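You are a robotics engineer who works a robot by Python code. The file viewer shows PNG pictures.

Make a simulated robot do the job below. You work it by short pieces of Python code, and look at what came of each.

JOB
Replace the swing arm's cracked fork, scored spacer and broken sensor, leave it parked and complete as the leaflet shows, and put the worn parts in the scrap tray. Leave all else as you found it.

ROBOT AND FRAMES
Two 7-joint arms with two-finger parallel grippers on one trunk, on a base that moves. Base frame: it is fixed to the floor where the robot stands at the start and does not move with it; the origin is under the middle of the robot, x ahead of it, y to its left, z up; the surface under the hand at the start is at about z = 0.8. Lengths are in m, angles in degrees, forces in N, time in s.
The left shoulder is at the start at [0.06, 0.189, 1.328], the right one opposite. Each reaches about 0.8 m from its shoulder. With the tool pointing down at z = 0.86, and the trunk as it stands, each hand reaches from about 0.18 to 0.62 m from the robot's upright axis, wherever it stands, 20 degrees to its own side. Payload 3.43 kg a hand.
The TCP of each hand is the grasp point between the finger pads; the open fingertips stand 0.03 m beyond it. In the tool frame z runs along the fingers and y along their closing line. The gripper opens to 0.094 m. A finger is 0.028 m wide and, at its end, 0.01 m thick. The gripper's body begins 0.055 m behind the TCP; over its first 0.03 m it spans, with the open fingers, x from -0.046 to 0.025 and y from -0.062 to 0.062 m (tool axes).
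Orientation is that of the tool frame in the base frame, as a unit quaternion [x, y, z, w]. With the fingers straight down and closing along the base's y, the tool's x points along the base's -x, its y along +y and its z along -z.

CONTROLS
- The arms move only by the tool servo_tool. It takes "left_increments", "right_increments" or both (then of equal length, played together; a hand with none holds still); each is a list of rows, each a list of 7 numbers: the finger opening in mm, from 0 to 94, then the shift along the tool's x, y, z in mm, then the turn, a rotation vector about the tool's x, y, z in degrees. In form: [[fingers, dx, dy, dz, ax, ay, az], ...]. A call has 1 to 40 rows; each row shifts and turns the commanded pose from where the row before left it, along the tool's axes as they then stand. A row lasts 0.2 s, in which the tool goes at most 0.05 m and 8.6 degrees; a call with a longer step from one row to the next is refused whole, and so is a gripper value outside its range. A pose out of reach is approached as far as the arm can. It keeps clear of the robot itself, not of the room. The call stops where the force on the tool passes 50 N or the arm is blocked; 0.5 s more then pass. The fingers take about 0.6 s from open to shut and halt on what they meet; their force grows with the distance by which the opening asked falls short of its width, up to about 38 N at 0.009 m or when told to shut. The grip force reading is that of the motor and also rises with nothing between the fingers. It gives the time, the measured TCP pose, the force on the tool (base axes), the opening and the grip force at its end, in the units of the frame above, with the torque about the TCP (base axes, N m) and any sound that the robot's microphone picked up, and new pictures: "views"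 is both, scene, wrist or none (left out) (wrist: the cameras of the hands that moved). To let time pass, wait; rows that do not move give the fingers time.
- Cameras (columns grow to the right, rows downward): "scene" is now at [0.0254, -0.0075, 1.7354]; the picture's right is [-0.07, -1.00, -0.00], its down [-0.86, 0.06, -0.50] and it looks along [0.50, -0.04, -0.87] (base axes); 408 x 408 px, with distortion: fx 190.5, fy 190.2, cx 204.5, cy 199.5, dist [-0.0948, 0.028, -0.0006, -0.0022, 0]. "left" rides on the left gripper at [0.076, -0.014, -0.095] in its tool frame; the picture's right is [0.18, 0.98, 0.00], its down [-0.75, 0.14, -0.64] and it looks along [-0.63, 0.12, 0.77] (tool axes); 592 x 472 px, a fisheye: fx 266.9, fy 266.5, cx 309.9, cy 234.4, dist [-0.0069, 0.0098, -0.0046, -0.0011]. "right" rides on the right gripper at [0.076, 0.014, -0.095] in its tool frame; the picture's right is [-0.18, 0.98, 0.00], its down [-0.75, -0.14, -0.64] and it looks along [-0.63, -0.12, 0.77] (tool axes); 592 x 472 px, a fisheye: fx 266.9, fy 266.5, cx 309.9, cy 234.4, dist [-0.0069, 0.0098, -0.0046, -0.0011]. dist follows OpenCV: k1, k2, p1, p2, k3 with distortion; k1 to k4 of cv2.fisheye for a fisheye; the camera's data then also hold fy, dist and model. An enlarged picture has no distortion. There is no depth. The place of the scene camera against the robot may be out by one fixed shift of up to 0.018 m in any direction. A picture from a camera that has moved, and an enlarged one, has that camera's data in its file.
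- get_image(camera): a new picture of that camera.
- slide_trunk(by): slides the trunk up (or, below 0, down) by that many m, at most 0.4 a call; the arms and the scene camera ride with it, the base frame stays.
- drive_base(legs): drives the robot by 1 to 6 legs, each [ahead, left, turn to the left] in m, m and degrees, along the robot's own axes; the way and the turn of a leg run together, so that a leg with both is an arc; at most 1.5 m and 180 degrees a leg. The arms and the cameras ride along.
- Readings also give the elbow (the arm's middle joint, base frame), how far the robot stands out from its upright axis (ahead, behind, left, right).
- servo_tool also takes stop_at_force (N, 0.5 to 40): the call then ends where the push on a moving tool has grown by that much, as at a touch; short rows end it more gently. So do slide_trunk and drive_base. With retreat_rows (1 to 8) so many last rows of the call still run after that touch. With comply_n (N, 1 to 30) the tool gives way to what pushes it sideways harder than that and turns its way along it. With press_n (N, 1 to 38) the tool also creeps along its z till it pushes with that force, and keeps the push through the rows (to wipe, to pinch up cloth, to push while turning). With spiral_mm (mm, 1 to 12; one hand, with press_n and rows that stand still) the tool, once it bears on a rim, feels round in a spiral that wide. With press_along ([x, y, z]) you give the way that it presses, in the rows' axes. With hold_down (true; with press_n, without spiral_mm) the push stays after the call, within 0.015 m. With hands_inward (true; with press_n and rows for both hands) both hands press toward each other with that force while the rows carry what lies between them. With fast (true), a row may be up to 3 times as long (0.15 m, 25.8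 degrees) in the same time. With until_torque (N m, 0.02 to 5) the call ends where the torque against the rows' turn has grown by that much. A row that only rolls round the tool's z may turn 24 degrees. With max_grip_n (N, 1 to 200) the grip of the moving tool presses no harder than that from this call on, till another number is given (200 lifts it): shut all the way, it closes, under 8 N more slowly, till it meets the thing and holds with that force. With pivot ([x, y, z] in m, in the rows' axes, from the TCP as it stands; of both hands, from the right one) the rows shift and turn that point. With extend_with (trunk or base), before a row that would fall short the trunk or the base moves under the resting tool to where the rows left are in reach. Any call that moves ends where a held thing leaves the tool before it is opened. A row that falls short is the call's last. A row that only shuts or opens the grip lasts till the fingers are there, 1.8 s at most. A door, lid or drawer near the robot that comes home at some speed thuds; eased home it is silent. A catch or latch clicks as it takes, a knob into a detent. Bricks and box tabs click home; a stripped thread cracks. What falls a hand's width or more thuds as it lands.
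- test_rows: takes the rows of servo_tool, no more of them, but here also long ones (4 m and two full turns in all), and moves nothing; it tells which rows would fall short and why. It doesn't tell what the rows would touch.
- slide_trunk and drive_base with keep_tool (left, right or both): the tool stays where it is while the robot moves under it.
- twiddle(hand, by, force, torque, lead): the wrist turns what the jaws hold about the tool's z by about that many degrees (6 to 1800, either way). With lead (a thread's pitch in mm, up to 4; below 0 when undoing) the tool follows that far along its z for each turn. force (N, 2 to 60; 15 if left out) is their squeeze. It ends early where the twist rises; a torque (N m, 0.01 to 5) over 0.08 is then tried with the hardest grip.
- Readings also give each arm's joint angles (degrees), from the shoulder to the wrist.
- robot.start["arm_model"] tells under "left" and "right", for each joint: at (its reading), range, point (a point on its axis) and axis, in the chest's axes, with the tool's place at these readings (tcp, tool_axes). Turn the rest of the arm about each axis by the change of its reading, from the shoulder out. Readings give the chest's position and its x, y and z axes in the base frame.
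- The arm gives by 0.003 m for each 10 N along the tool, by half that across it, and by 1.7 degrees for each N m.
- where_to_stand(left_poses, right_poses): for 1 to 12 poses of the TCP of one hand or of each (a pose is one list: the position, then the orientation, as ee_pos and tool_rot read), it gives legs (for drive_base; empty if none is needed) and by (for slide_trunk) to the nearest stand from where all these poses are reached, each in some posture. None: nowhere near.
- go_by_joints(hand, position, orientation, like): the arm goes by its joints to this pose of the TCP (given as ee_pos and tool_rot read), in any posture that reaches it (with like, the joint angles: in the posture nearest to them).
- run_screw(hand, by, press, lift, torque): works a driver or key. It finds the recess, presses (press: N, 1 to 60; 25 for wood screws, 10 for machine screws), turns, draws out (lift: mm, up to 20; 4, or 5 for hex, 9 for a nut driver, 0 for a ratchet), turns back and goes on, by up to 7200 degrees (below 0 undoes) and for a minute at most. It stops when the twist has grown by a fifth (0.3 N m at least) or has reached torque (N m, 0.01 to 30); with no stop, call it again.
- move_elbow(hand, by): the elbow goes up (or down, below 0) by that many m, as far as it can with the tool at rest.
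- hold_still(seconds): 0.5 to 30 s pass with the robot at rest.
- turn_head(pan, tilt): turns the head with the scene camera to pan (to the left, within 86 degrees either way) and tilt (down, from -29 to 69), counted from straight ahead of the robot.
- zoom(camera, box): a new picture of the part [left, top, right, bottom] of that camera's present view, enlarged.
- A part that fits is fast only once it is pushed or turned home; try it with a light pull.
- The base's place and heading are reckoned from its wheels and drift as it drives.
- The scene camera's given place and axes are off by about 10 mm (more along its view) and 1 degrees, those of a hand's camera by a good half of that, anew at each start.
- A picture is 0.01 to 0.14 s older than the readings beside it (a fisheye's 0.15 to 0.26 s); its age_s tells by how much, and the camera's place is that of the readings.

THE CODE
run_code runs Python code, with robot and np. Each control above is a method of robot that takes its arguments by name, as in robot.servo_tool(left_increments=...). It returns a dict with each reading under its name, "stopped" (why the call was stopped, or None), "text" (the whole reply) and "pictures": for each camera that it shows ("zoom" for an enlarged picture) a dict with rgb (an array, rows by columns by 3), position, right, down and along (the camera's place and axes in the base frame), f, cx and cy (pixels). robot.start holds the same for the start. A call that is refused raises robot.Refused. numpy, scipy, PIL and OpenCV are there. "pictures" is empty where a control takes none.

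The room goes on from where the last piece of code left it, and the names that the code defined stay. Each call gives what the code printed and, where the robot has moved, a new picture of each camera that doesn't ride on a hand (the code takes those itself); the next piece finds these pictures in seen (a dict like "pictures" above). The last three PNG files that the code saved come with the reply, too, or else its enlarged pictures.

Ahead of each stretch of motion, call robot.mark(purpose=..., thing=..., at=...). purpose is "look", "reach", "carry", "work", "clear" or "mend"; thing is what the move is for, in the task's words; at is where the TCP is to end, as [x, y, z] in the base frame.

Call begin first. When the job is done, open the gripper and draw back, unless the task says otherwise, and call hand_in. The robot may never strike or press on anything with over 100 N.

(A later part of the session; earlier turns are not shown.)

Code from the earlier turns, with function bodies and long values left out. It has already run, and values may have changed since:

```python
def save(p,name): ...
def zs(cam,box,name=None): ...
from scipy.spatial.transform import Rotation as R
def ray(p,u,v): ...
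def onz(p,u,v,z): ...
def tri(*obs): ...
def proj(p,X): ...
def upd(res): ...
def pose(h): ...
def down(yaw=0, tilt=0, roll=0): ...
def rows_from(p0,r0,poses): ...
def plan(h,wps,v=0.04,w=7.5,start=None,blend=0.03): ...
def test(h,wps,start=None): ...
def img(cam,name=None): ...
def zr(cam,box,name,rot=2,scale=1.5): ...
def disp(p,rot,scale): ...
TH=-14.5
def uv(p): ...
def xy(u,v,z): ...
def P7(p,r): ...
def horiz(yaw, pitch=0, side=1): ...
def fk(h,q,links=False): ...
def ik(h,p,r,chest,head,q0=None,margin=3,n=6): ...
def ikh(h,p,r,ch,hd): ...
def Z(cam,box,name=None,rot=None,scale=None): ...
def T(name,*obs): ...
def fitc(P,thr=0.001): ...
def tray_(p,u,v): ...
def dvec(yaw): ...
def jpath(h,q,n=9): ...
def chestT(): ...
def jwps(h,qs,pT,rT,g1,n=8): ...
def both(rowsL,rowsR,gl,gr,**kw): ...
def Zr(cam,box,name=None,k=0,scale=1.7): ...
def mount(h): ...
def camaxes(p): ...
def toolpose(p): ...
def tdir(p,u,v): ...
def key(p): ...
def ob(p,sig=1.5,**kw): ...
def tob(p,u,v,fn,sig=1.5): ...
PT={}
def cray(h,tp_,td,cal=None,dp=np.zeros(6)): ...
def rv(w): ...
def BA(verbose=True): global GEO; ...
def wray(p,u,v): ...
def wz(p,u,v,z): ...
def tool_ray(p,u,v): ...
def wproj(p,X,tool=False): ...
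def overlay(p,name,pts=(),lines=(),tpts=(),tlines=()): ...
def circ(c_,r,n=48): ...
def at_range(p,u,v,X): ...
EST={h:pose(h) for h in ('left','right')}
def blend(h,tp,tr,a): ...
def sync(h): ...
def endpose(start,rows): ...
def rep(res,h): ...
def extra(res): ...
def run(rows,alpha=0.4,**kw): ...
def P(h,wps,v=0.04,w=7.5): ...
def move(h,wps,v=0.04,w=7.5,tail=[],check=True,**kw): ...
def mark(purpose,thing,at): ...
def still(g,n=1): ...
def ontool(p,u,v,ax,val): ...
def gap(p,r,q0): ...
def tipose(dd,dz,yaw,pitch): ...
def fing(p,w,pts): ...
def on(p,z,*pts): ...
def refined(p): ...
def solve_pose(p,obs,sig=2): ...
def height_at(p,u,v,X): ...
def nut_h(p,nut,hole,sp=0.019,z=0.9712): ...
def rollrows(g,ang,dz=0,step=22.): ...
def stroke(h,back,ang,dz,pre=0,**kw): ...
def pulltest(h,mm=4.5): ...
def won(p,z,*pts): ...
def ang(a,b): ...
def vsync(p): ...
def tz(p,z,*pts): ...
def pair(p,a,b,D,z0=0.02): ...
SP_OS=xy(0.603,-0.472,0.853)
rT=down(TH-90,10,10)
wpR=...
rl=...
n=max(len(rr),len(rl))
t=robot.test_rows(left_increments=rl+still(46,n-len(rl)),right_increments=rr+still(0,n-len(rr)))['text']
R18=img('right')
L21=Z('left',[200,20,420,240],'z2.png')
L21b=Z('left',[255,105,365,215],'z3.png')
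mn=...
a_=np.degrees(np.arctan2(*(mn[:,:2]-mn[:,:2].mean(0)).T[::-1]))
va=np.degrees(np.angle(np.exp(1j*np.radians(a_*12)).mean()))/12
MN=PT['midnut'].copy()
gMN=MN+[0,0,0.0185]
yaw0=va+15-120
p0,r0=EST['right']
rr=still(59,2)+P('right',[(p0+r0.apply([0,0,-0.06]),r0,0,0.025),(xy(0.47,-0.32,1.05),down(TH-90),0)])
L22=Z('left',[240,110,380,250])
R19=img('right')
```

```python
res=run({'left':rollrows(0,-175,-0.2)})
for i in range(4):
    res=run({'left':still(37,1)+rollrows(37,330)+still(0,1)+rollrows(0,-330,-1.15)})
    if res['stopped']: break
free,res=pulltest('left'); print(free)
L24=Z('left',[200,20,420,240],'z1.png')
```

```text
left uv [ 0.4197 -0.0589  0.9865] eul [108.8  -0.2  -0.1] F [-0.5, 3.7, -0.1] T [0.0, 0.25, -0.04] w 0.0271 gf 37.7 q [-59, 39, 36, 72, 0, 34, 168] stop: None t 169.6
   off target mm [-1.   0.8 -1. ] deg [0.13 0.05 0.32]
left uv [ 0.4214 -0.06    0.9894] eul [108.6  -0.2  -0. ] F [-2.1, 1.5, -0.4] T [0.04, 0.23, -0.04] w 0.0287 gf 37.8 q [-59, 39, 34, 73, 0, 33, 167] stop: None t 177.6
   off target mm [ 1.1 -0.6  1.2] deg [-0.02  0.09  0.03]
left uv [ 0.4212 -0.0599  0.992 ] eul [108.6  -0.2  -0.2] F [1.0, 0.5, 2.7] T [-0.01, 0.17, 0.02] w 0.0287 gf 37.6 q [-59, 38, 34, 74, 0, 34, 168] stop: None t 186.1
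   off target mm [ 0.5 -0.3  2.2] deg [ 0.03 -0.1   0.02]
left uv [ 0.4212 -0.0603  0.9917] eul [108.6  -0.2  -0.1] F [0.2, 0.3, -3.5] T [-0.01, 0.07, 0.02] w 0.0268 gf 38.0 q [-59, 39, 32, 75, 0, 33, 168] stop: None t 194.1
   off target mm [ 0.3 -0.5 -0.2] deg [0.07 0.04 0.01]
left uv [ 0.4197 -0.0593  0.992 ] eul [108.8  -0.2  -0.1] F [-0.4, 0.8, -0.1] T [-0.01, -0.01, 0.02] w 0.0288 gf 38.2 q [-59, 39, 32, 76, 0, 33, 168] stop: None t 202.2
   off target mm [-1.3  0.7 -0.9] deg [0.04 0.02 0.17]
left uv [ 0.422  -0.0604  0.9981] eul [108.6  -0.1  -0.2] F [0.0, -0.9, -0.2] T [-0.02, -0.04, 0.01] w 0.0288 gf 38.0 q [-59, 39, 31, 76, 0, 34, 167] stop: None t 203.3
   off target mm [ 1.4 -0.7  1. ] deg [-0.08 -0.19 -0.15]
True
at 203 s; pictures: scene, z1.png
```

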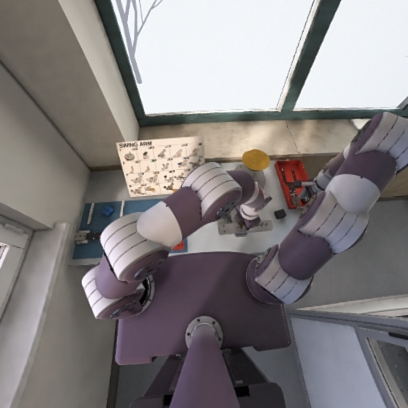

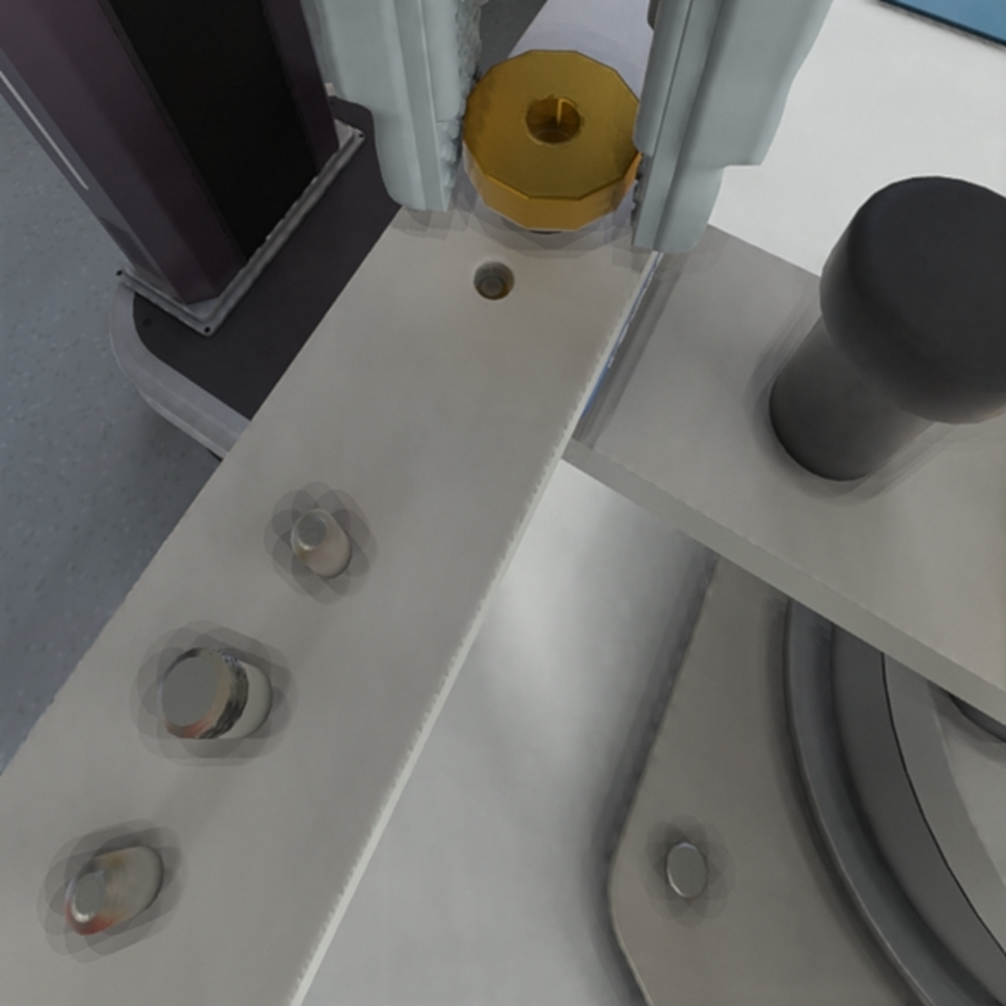

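```python
SP_MN=xy(0.545,0.215,0.8357); rS=down(TH+90)
mark('carry','middle nut',SP_MN)
p0,r0=EST['left']
res=move('left',[(p0+[0,0,0.02],r0,0,0.012),(xy(0.43,-0.02,1.045),down(TH+102),0,0.03),(xy(0.52,0.17,1.0),rS,0),(xy(0.545,0.215,0.91),rS,0),(SP_MN+[0,0,0.012],rS,0,0.03)],v=0.045)
res=move('left',[(SP_MN-[0,0,0.006],rS,0)],v=0.003,stop_at_force=3)
MN_SET=(EST['left'][0].copy(),EST['left'][1])
L25=Z('left',[200,20,420,240],'z1.png'); S14=Z('scene',[210,195,290,255],'z2.png')
```

```text
left uv [0.5435 0.216  0.8492] eul [90.  -0.  -0.2] F [-0.4, -0.3, -0.2] T [0.0, -0.02, 0.04] w 0.0288 gf 37.7 q [-16, 54, 43, 73, 0, 10, 107] stop: None t 206.6
   off target mm [-1.5  1.   1.5] deg [ 0.02 -0.16 -0.04]
left uv [0.5435 0.2143 0.8375] eul [90.  -0.1 -0.1] F [0.4, 0.1, 0.2] T [0.0, -0.01, -0.01] w 0.0288 gf 38.0 q [-16, 56, 42, 72, 0, 10, 107] stop: stopped in row 6 (left hand): the force on the tool changed by as much as was asked; the commanded pose now lies on the row's line, as far along as the tool got t 208.3
   off target mm [-1.5 -0.7  7.8] deg [ 0.09 -0.07 -0.04]
   > stopped in row 6 (left hand): the force on the tool changed by as much as was asked; the commanded pose now lies on the row's line, as far along as the tool got
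at 208 s; pictures: scene, z1.png, z2.png
```

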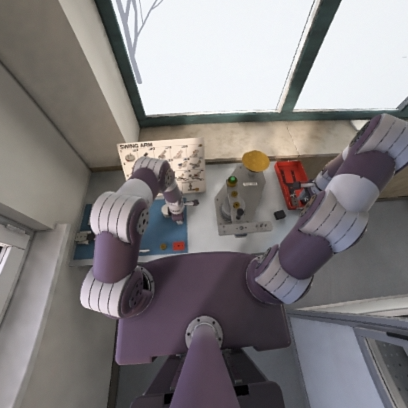

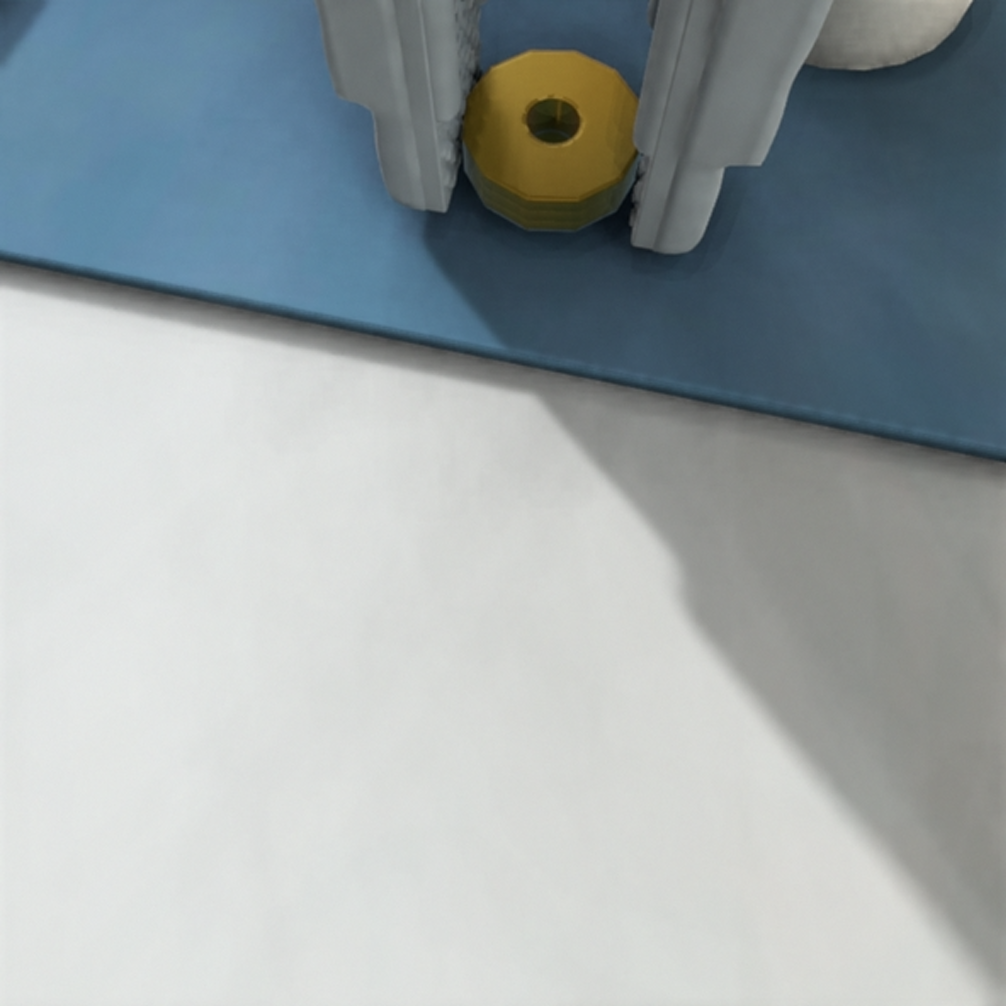

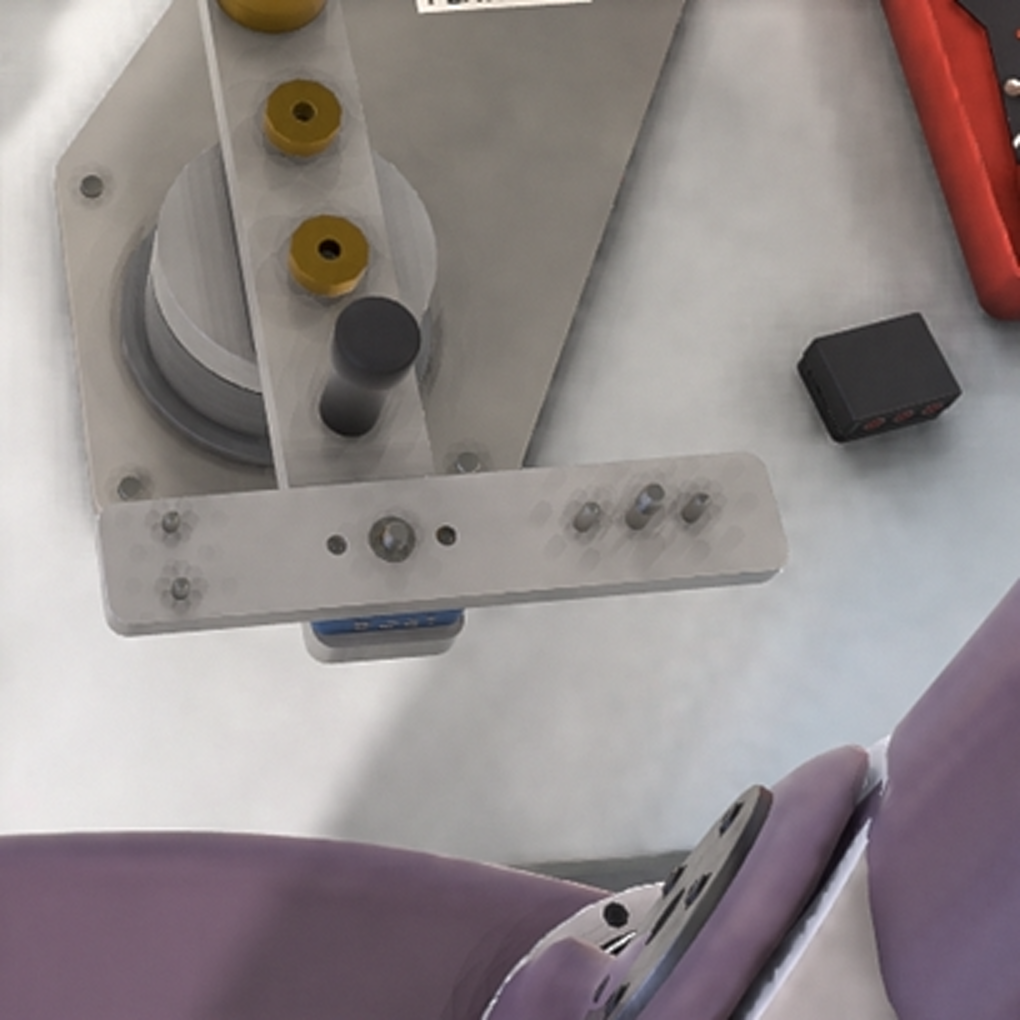

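```python
p0,r0=EST['left']
mark('clear','middle nut',p0+[0,0,0.05])
res=run({'left':still(42,1)})
gB=xy(0.4212,-0.066,0.972); rB=down(TH+91)
mark('reach','cross bar',gB)
res=move('left',[(p0+[0,0,0.05],r0,42,0.025),(xy(0.51,0.16,1.0),rB,52),(xy(0.43,0.0,1.04),rB,52),(gB+[0,0,0.04],rB,52,0.03)],v=0.045,tail=still(52,2))
L26=Z('left',[200,20,420,240],'z1.png'); L26b=Z('left',[265,115,355,205],'z2.png')
```

```text
left uv [0.5431 0.2145 0.8378] eul [90.  -0.1 -0.1] F [0.7, -0.2, -0.5] T [-0.02, -0.02, 0.01] w 0.0417 gf 0.1 q [-16, 56, 42, 72, -1, 10, 107] stop: None t 208.9
   off target mm [-0.4  0.2  0.3] deg [-0.  0. -0.]
left uv [ 0.4225 -0.0654  1.0121] eul [91.1  0.1 -0.1] F [0.8, 0.3, 0.1] T [0.0, -0.01, 0.01] w 0.0513 gf 0.1 q [-59, 39, 30, 76, 0, 35, 150] stop: None t 212.1
   off target mm [1.3 0.6 0.1] deg [-0.07 -0.09  0.1 ]
at 212 s; pictures: scene, z1.png, z2.png
```

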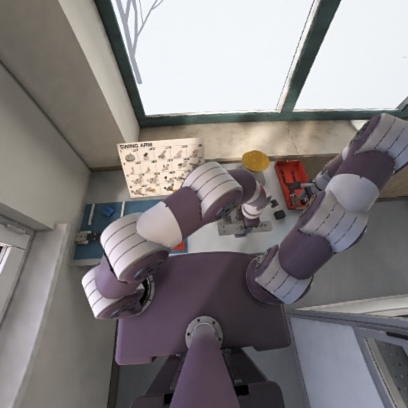

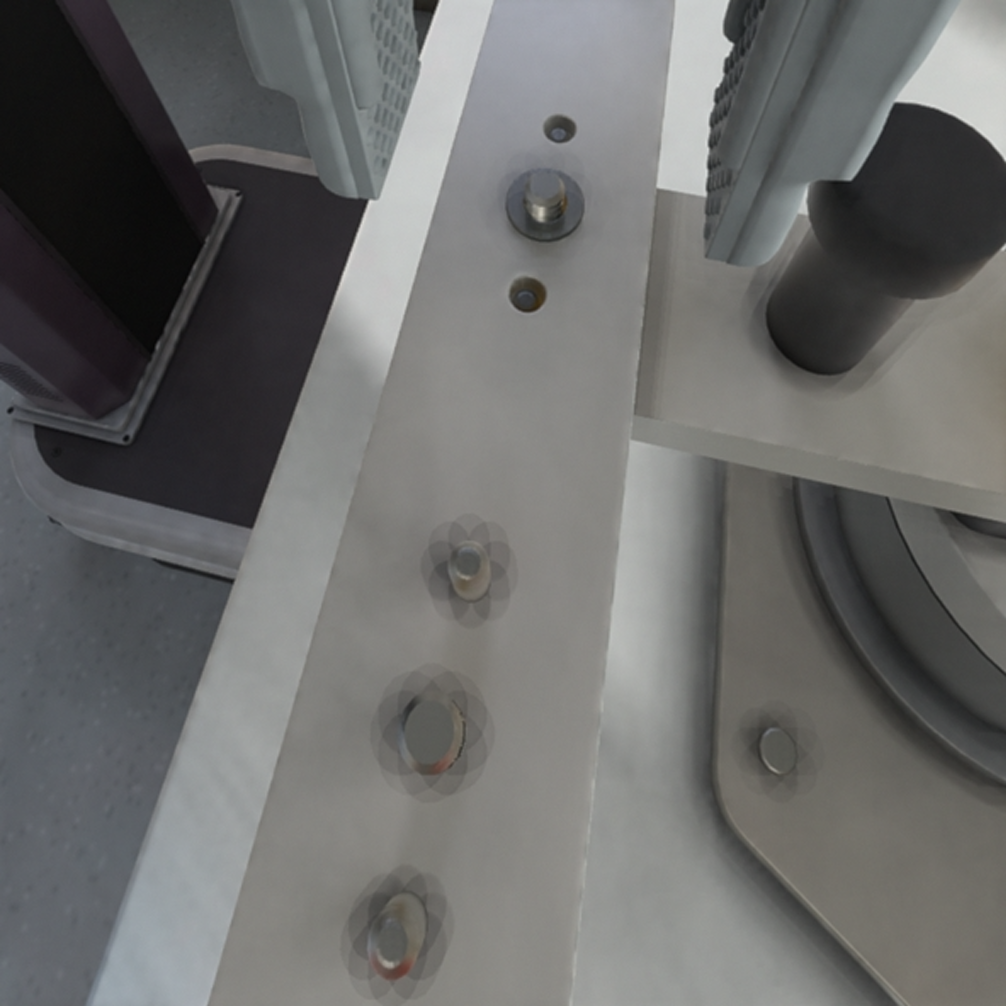

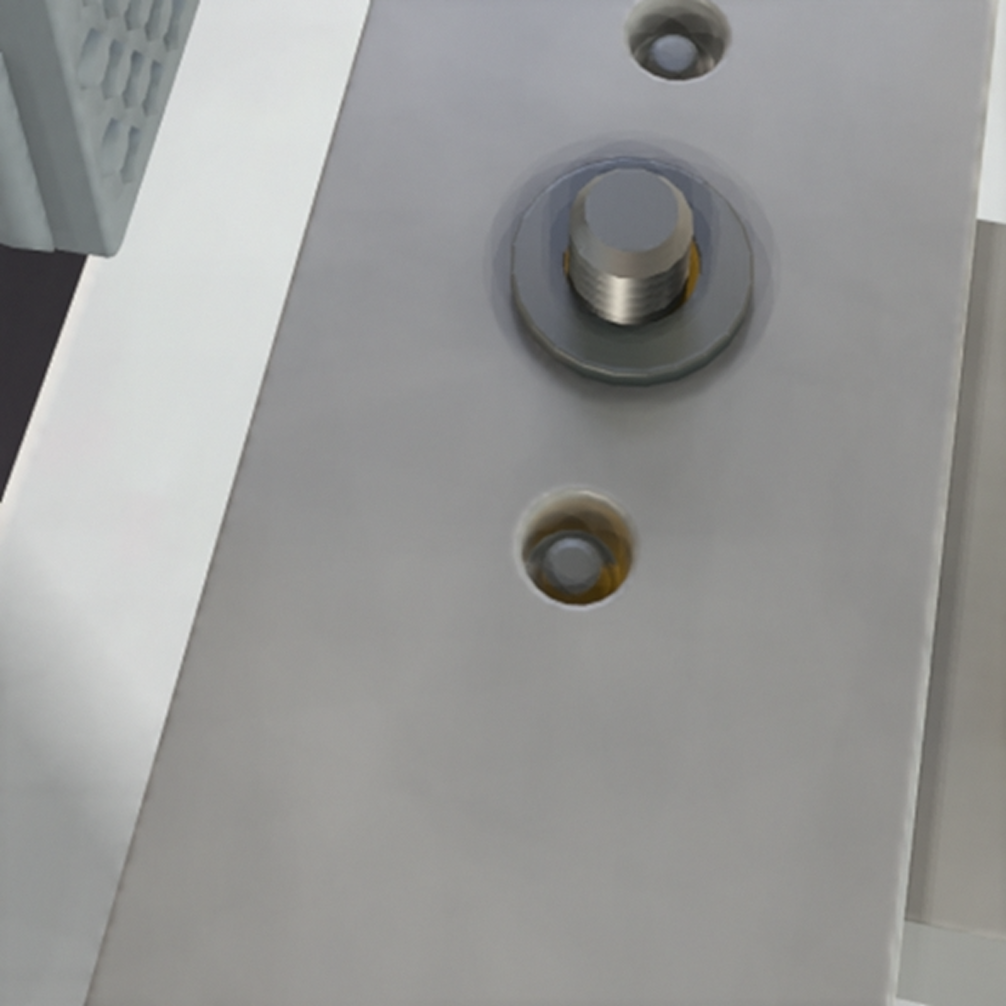

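```python
ob(L26,bolt1=(778,750),barL=(560,128),barR=(527,294)); BA(verbose=('bar',))
e=won(L26,0.952,(494,0),(213,1000),(675,0),(574,1000)); print(e,ang(e[0],e[1]),ang(e[2],e[3]))
h_=won(L26b,0.952,(678,36),(576,546)); print('holes',h_,h_.mean(0),'washer',won(L26b,0.9535,(632,268)),'stud',height_at(L26b,632,210,xy(*h_.mean(0))))
print('fork pins',won(L26,0.968,(467,561),(391,945)),won(L26,0.978,(430,733)))
by=(ang(e[0],e[1])+ang(e[2],e[3]))/2+180; print(by)
vsync(L26); rB=down(TH+by); gB=xy(h_[:,0].mean()+0.0001,-0.0655,0.972)
res=move('left',[(gB+[0,0,0.018],rB,51),(gB,rB,51)],v=0.012,tail=still(51,1)+still(0,3))
L27=Z('left',[240,100,380,240],'z1.png'); BAR_PICK=(toolpose(L27)[0],EST['left'][1]); print(uv(BAR_PICK[0]))
```

```text
left [ 1.9  6.4 -3.8] [-0.35 -0.25 -0.47] +- [0.4 0.2 0.6] [0.07 0.09 0.11]
right [-3.2 -1.4 -5.1] [-0.11  0.   -0.15] +- [0.4 0.3 0.6] [0.08 0.09 0.09]
scene [ -4.2 -12.  -35.2] [-0.86  0.58  0.2 ] +- [3.3 3.3 2.9] [0.2  0.22 0.15]
geo [ 13.7  29.4  24.5  21.6 -64.7   1. ]
res 0.45 tool res [1.4 0.4 1.6 2.2 1.4 0.9 0.7 0.2 0.3 0.5 0.3 0.2 0.7 0.3 0.7 0.8 0.5 0.4]
outliers []
barL [ 0.421  -0.0394  0.9517] [0.2 0.3 0.7]
barR [ 0.4212 -0.0777  0.952 ] [0.3 0.3 1.1]
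[[ 0.3991 -0.0064  0.952 ]
 [ 0.4006 -0.1741  0.952 ]
 [ 0.4425  0.0028  0.952 ]
 [ 0.4442 -0.1647  0.952 ]] -89.46974829844717 -89.41504544435983
holes [[ 0.421  -0.0397  0.952 ]
 [ 0.4211 -0.0776  0.952 ]] [ 0.4211 -0.0587  0.952 ] washer [[ 0.4212 -0.059   0.9535]] stud [ 0.4209 -0.0587  0.9604]
fork pins [[ 0.4215 -0.1245  0.968 ]
 [ 0.4218 -0.1628  0.968 ]] [[ 0.422  -0.1437  0.978 ]]
90.5576031285965
left uv [ 0.4212 -0.0639  0.9719] eul [90.4  0.1  0.4] F [-2.9, -0.2, -0.1] T [0.14, -0.06, -0.03] w 0.0438 gf 37.4 q [-59, 45, 31, 73, 1, 31, 148] stop: None t 214.3
   off target mm [ 0.   1.6 -0.1] deg [-0.13  0.39 -0.19]
[ 0.4214 -0.0647  0.9724]
at 214 s; pictures: scene, z1.png
```

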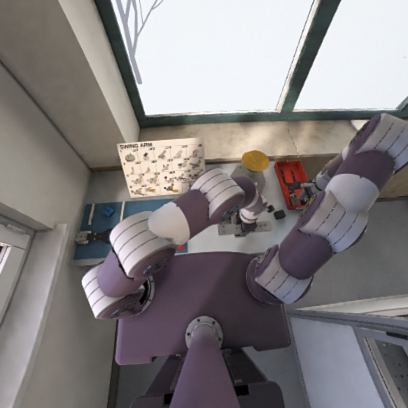

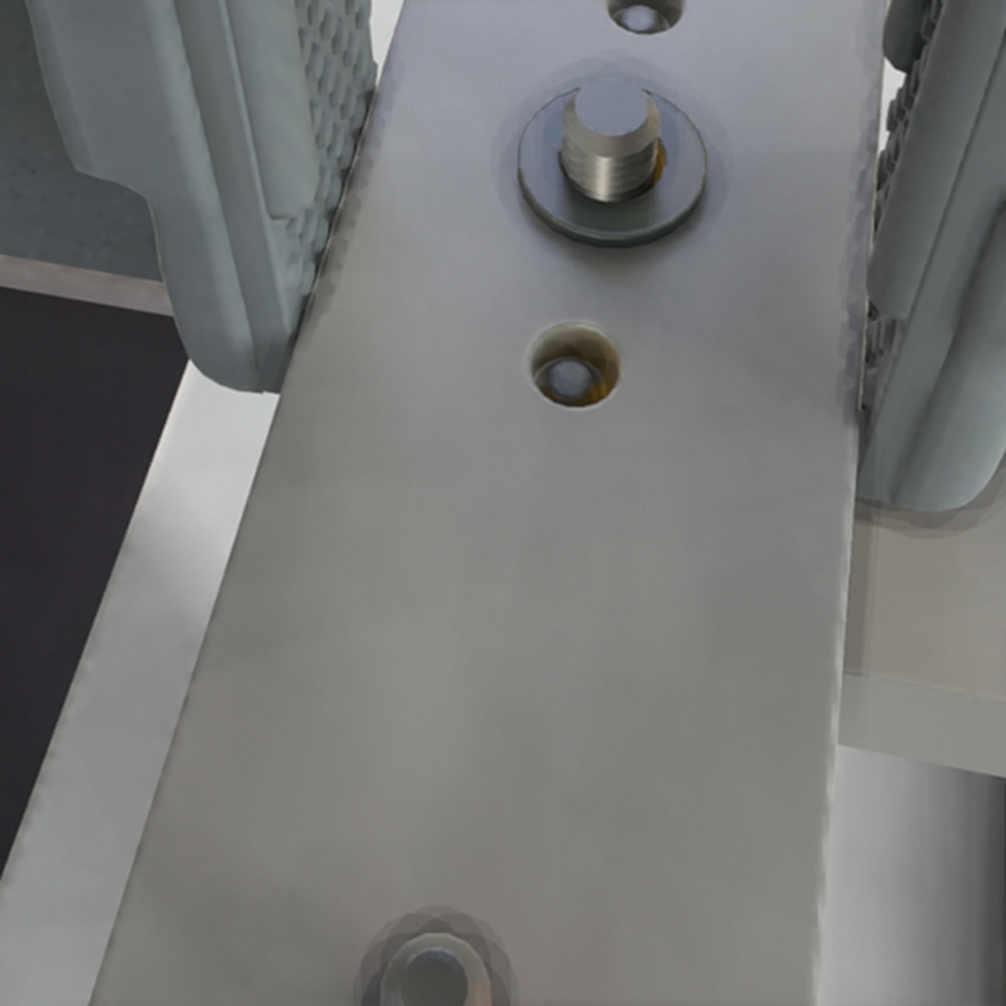

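```python
SP_B=xy(0.474,0.335,0.836)
mark('carry','cross bar',SP_B)
p0,r0=EST['left']
res=move('left',[(p0+[0,0,0.034],r0,0)],v=0.004,stop_at_force=14,tail=still(0,3)); print(res.get('left_mean force'))
L28=Z('left',[240,100,380,240],'z1.png')
```

```text
left uv [ 0.422  -0.0656  1.0057] eul [90.4  0.1  0.1] F [0.2, -0.6, -3.5] T [0.03, 0.02, -0.01] w 0.0438 gf 37.7 q [-59, 40, 30, 75, 0, 34, 149] stop: None t 217.1
   off target mm [ 0.8 -0.8 -0.3] deg [-0.04 -0.09 -0.11]
[-0.19, -0.11, -3.58]
at 217 s; pictures: scene, z1.png
```

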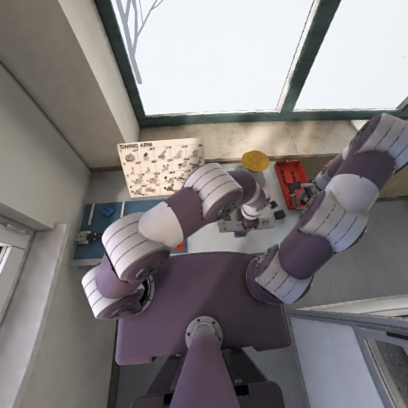

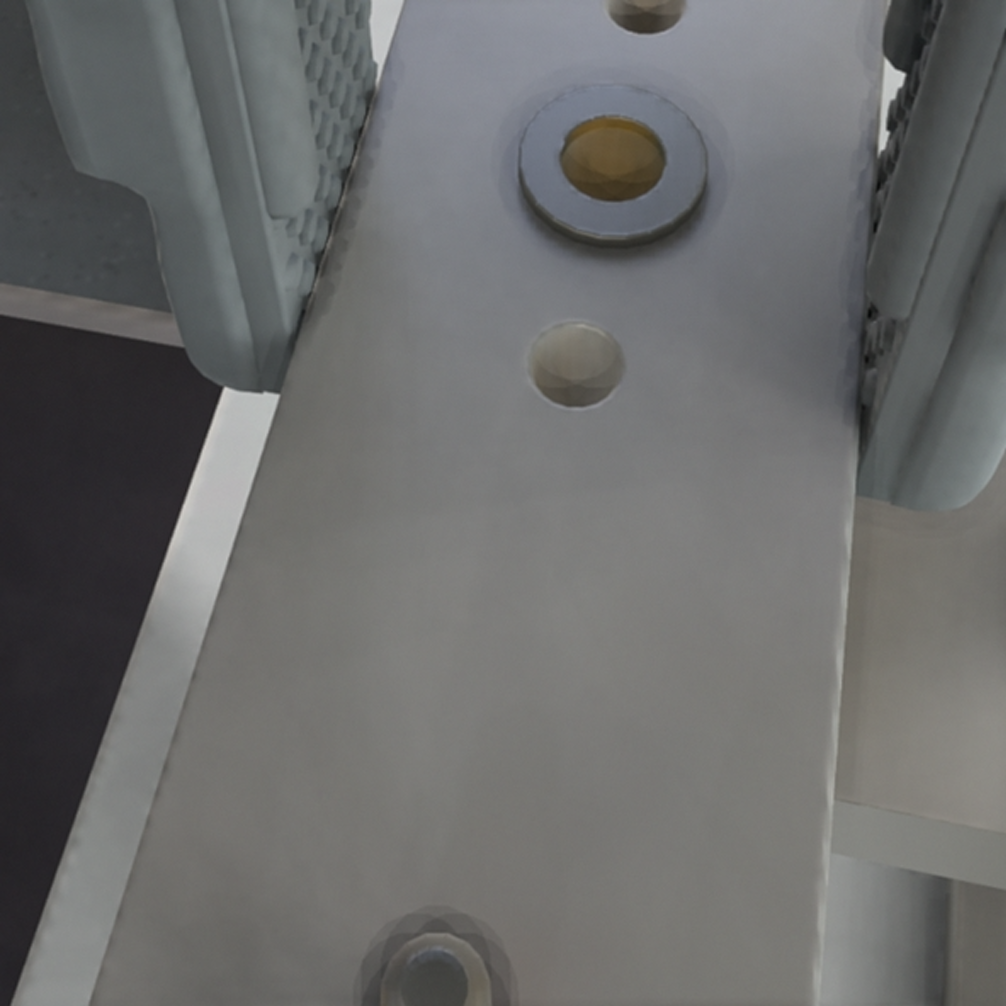

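```python
def smooth_rows(h,wps,v,w=7.5,k=1):
    """like P, with rounded corners and softer start and end"""
    rows=P(h,wps,v,w); st=EST[h]; ps=[st]; 
    for r_ in rows: ps.append(endpose(ps[-1],[r_]))
    X=np.array([p for p,_ in ps]); RV=np.array([(r*st[1].inv()).as_rotvec() for _,r in ps]); G=np.array([rows[0][0]]+[r_[0] for r_ in rows])
    assert np.linalg.norm(RV,axis=1).max()<3.0
    A=np.c_[X,RV,G]; pad=2*k; A=np.r_[[A[0]]*pad,A,[A[-1]]*pad]; ker=np.ones(2*k+1)/(2*k+1)
    B=np.array([np.convolve(A[:,i],ker,'valid') for i in range(7)]).T
    return rows_from(st[0],st[1],[(b_[:3],R.from_rotvec(b_[3:6])*st[1],b_[6]) for b_ in B[1:]])
p0,r0=EST['left']; rS=down(TH+90)
rl=smooth_rows('left',[(xy(0.421,-0.03,1.018),r0,0),(xy(0.425,0.15,1.01),rS,0),(xy(0.47,0.31,0.93),rS,0),(SP_B+[0,0,0.045],rS,0),(SP_B+[0,0,0.012],rS,0,0.018)],v=0.03)
rSP=down(TH-90)
rr=still(59,8)+smooth_rows('right',[(xy(0.425,-0.12,1.04),rSP,50),(xy(0.421,-0.0586,1.0),rSP,50,0.025)],v=0.035)
n=max(len(rl),len(rr)); print(len(rl),len(rr))
t=robot.test_rows(left_increments=rl+still(0,n-len(rl)),right_increments=rr+still(50,n-len(rr)))['text']; print(t); assert t.startswith('every')
res=run({'left':rl,'right':rr})
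res=move('left',[(SP_B-[0,0,0.006],rS,0)],v=0.002,stop_at_force=3)
L29=Z('left',[240,100,380,240],'z1.png'); R20=Z('right',[200,20,420,240],'z2.png'); R20b=Z('right',[245,95,375,225],'z3.png')
```

```text
21 20
every row is in reach
left uv [0.4741 0.334  0.8486] eul [90.   0.2  0.1] F [0.9, -0.7, -5.1] T [0.03, -0.03, -0.01] w 0.0438 gf 37.8 q [3, 36, 66, 77, 8, 1, 79] stop: None t 222.5
   off target mm [ 0.1 -1.   0.6] deg [-0.18  0.14 -0.04]
right uv [ 0.4217 -0.0582  1.0003] eul [-90.   -0.   -0.3] F [-0.1, -0.2, 0.1] T [0.01, 0.02, -0.02] w 0.051 gf 0.1 q [0, 27, 24, 134, 0, -5, 90] stop: None t 222.5
   off target mm [0.7 0.4 0.3] deg [-0.04  0.32 -0.04]
left uv [0.4736 0.3337 0.8371] eul [90.   0.   0.2] F [0.1, 0.1, -4.0] T [0.06, 0.01, 0.01] w 0.0438 gf 38.4 q [3, 39, 66, 75, 8, 1, 79] stop: stopped in row 9 (left hand): the force on the tool changed by as much as was asked; the commanded pose now lies on the row's line, as far along as the tool got t 224.7
   off target mm [-0.4 -1.3  7.1] deg [-0.02  0.16 -0.04]
   > stopped in row 9 (left hand): the force on the tool changed by as much as was asked; the commanded pose now lies on the row's line, as far along as the tool got
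at 225 s; pictures: scene, z1.png, z2.png, z3.png
```

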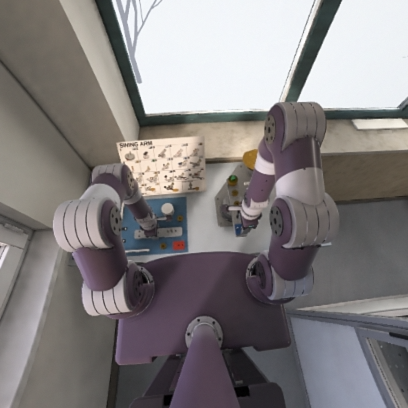

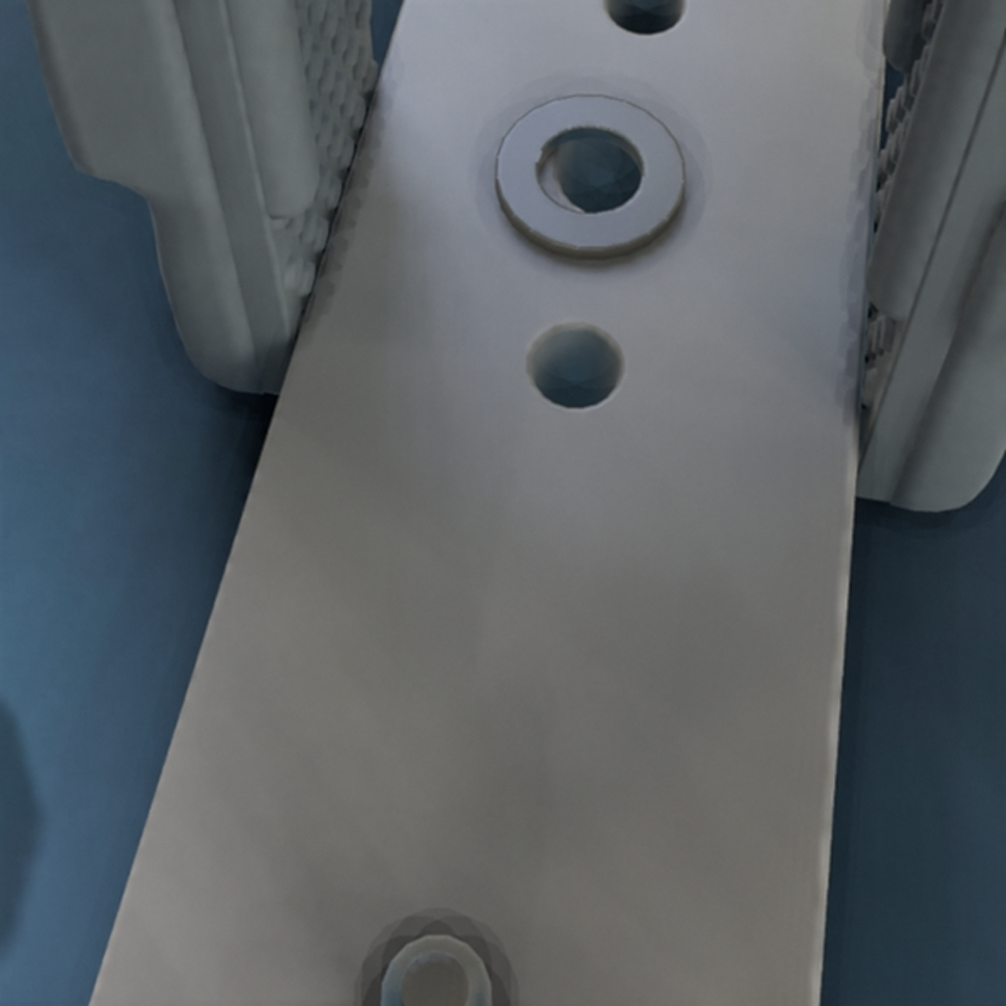

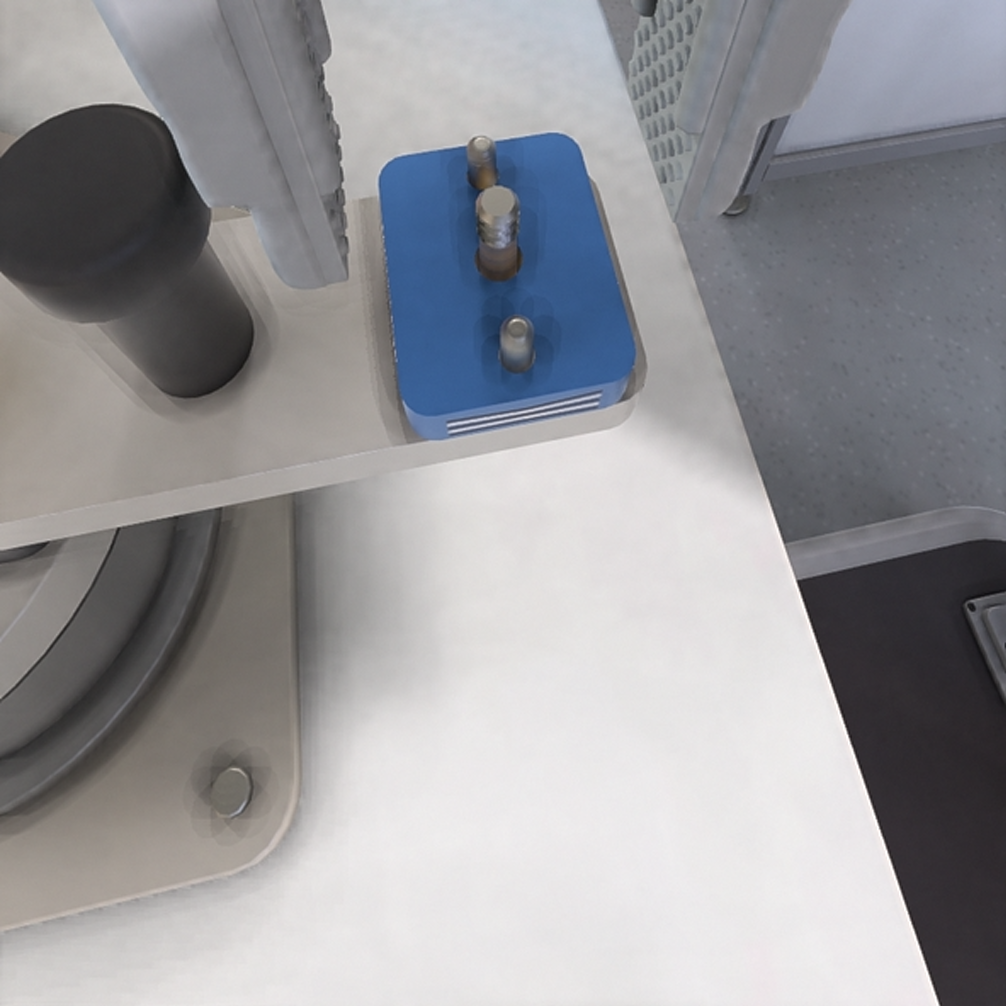

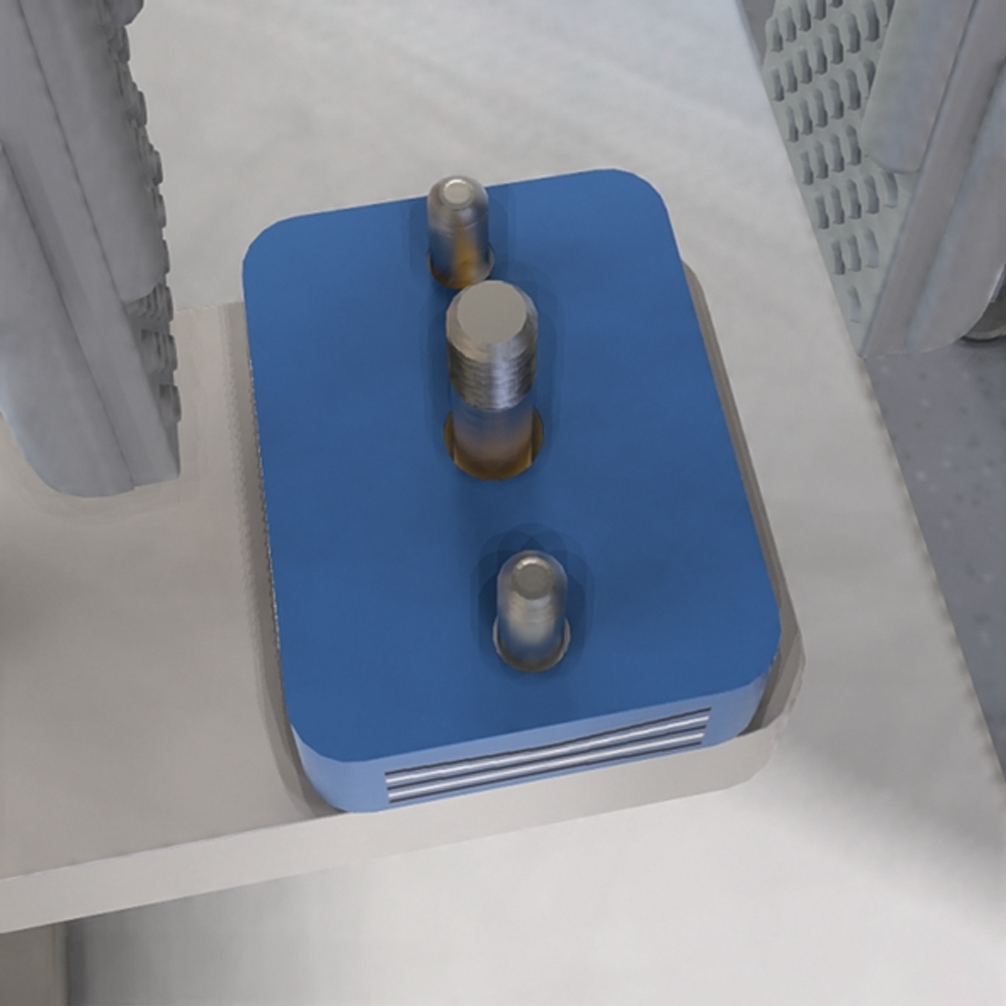

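```python
BAR_SET=(EST['left'][0].copy(),EST['left'][1])
ob(R20,bolt5=(231,791),studM=(498,201),pinR1=(481,143),pinL1=(517,327)); ob(R20b,2,studM=(492,311),pinR1=(456,190),pinL1=(533,577)); ob(L26b,2,studM=(632,210)); ob(L27,2,studM=(611,107))
BA(verbose=('stud',))
h_=won(R20b,0.9395,(462,260),(493,437),(532,636)); print(h_)
print('edges',won(R20b,0.9395,(243,270),(287,700),(668,205),(780,630),(300,215),(600,169),(350,760),(740,688)))
e=wz(R20b,545,723,0.9395); print('thick',height_at(R20b,545,778,e), 'pin top',height_at(R20b,533,577,xy(*h_[2])))
vsync(R20)
gSP=xy(h_[1][0],h_[1][1],0.959)
p0,r0=EST['left']
mark('clear','cross bar',p0+[0,0,0.05])
res=run({'left':still(50,1)+still(54,1)})
NS=np.array([0.6178,0.5989,0.817]); rNS=down(TH+52.7)
mark('reach','scored spacer',gSP)
rl=smooth_rows('left',[(p0+[0,0,0.05],r0,54,0.025),(xy(0.58,0.55,0.92),down(TH+60),56),(xy(*NS)+[0,0,0.062],rNS,56,0.025)],v=0.04)+still(56,1)
rr=P('right',[(gSP,rSP,50)],v=0.012)+still(50,2)
n=max(len(rl),len(rr))
t=robot.test_rows(left_increments=rl+still(56,n-len(rl)),right_increments=rr+still(50,n-len(rr)))['text']; print(t); assert t.startswith('every')
res=run({'left':rl,'right':rr})
R21=Z('right',[235,110,385,260],'z1.png'); L30=Z('left',[200,20,420,240],'z2.png'); L30b=Z('left',[250,90,370,210],'z3.png')
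```

```text
left [ 1.9  6.4 -3.8] [-0.35 -0.24 -0.45] +- [0.4 0.2 0.6] [0.07 0.09 0.11]
right [-3.1 -1.5 -5.1] [-0.11 -0.01 -0.14] +- [0.4 0.3 0.6] [0.08 0.09 0.09]
scene [ -4.4 -12.2 -35.2] [-0.86  0.59  0.21] +- [3.3 3.3 2.9] [0.2  0.22 0.15]
geo [ 13.7  29.5  24.6  21.5 -64.8   1. ]
res 0.46 tool res [1.4 0.4 1.5 2.3 1.4 0.9 0.8 0.1 0.4 0.3 0.3 0.3 0.7 0.2 0.5 0.8 0.5 0.4]
outliers []
studM [ 0.4211 -0.0592  0.9622] [0.2 0.3 0.7]
[[ 0.4211 -0.0775  0.9395]
 [ 0.4213 -0.0582  0.9395]
 [ 0.4213 -0.0393  0.9395]]
edges [[ 0.443  -0.0804  0.9395]
 [ 0.4431 -0.0378  0.9395]
 [ 0.3989 -0.0801  0.9395]
 [ 0.3996 -0.0359  0.9395]
 [ 0.4366 -0.0857  0.9395]
 [ 0.4049 -0.0856  0.9395]
 [ 0.4384 -0.032   0.9395]
 [ 0.4044 -0.0317  0.9395]]
thick [ 0.4213 -0.0318  0.9231] pin top [ 0.4214 -0.0393  0.9535]
left uv [0.4741 0.3329 0.8383] eul [90.   0.1 -0.2] F [-0.4, -0.9, -0.2] T [0.0, 0.01, 0.0] w 0.0535 gf 0.0 q [3, 38, 67, 74, 8, 1, 78] stop: None t 225.6
   off target mm [ 0.5 -0.8  1.2] deg [-0.12 -0.34  0.  ]
every row is in reach
left uv [0.6219 0.6017 0.8762] eul [53.   0.1 -0.1] F [0.1, -0.4, -0.4] T [-0.02, 0.0, 0.02] w 0.0549 gf 0.0 q [33, 76, 19, 44, 0, 41, 19] stop: None t 229.5
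   off target mm [ 4.1  2.8 -2.8] deg [-0.16  0.03  0.34]
right uv [ 0.421  -0.0559  0.9593] eul [-90.   -0.   -0.2] F [-0.6, -0.6, -0.4] T [0.02, 0.01, 0.01] w 0.051 gf 0.1 q [-1, 36, 31, 126, 0, -12, 91] stop: None t 229.5
   off target mm [-0.3  2.4  0.3] deg [-0.02  0.16 -0.04]
at 230 s; pictures: scene, z1.png, z2.png, z3.png
```

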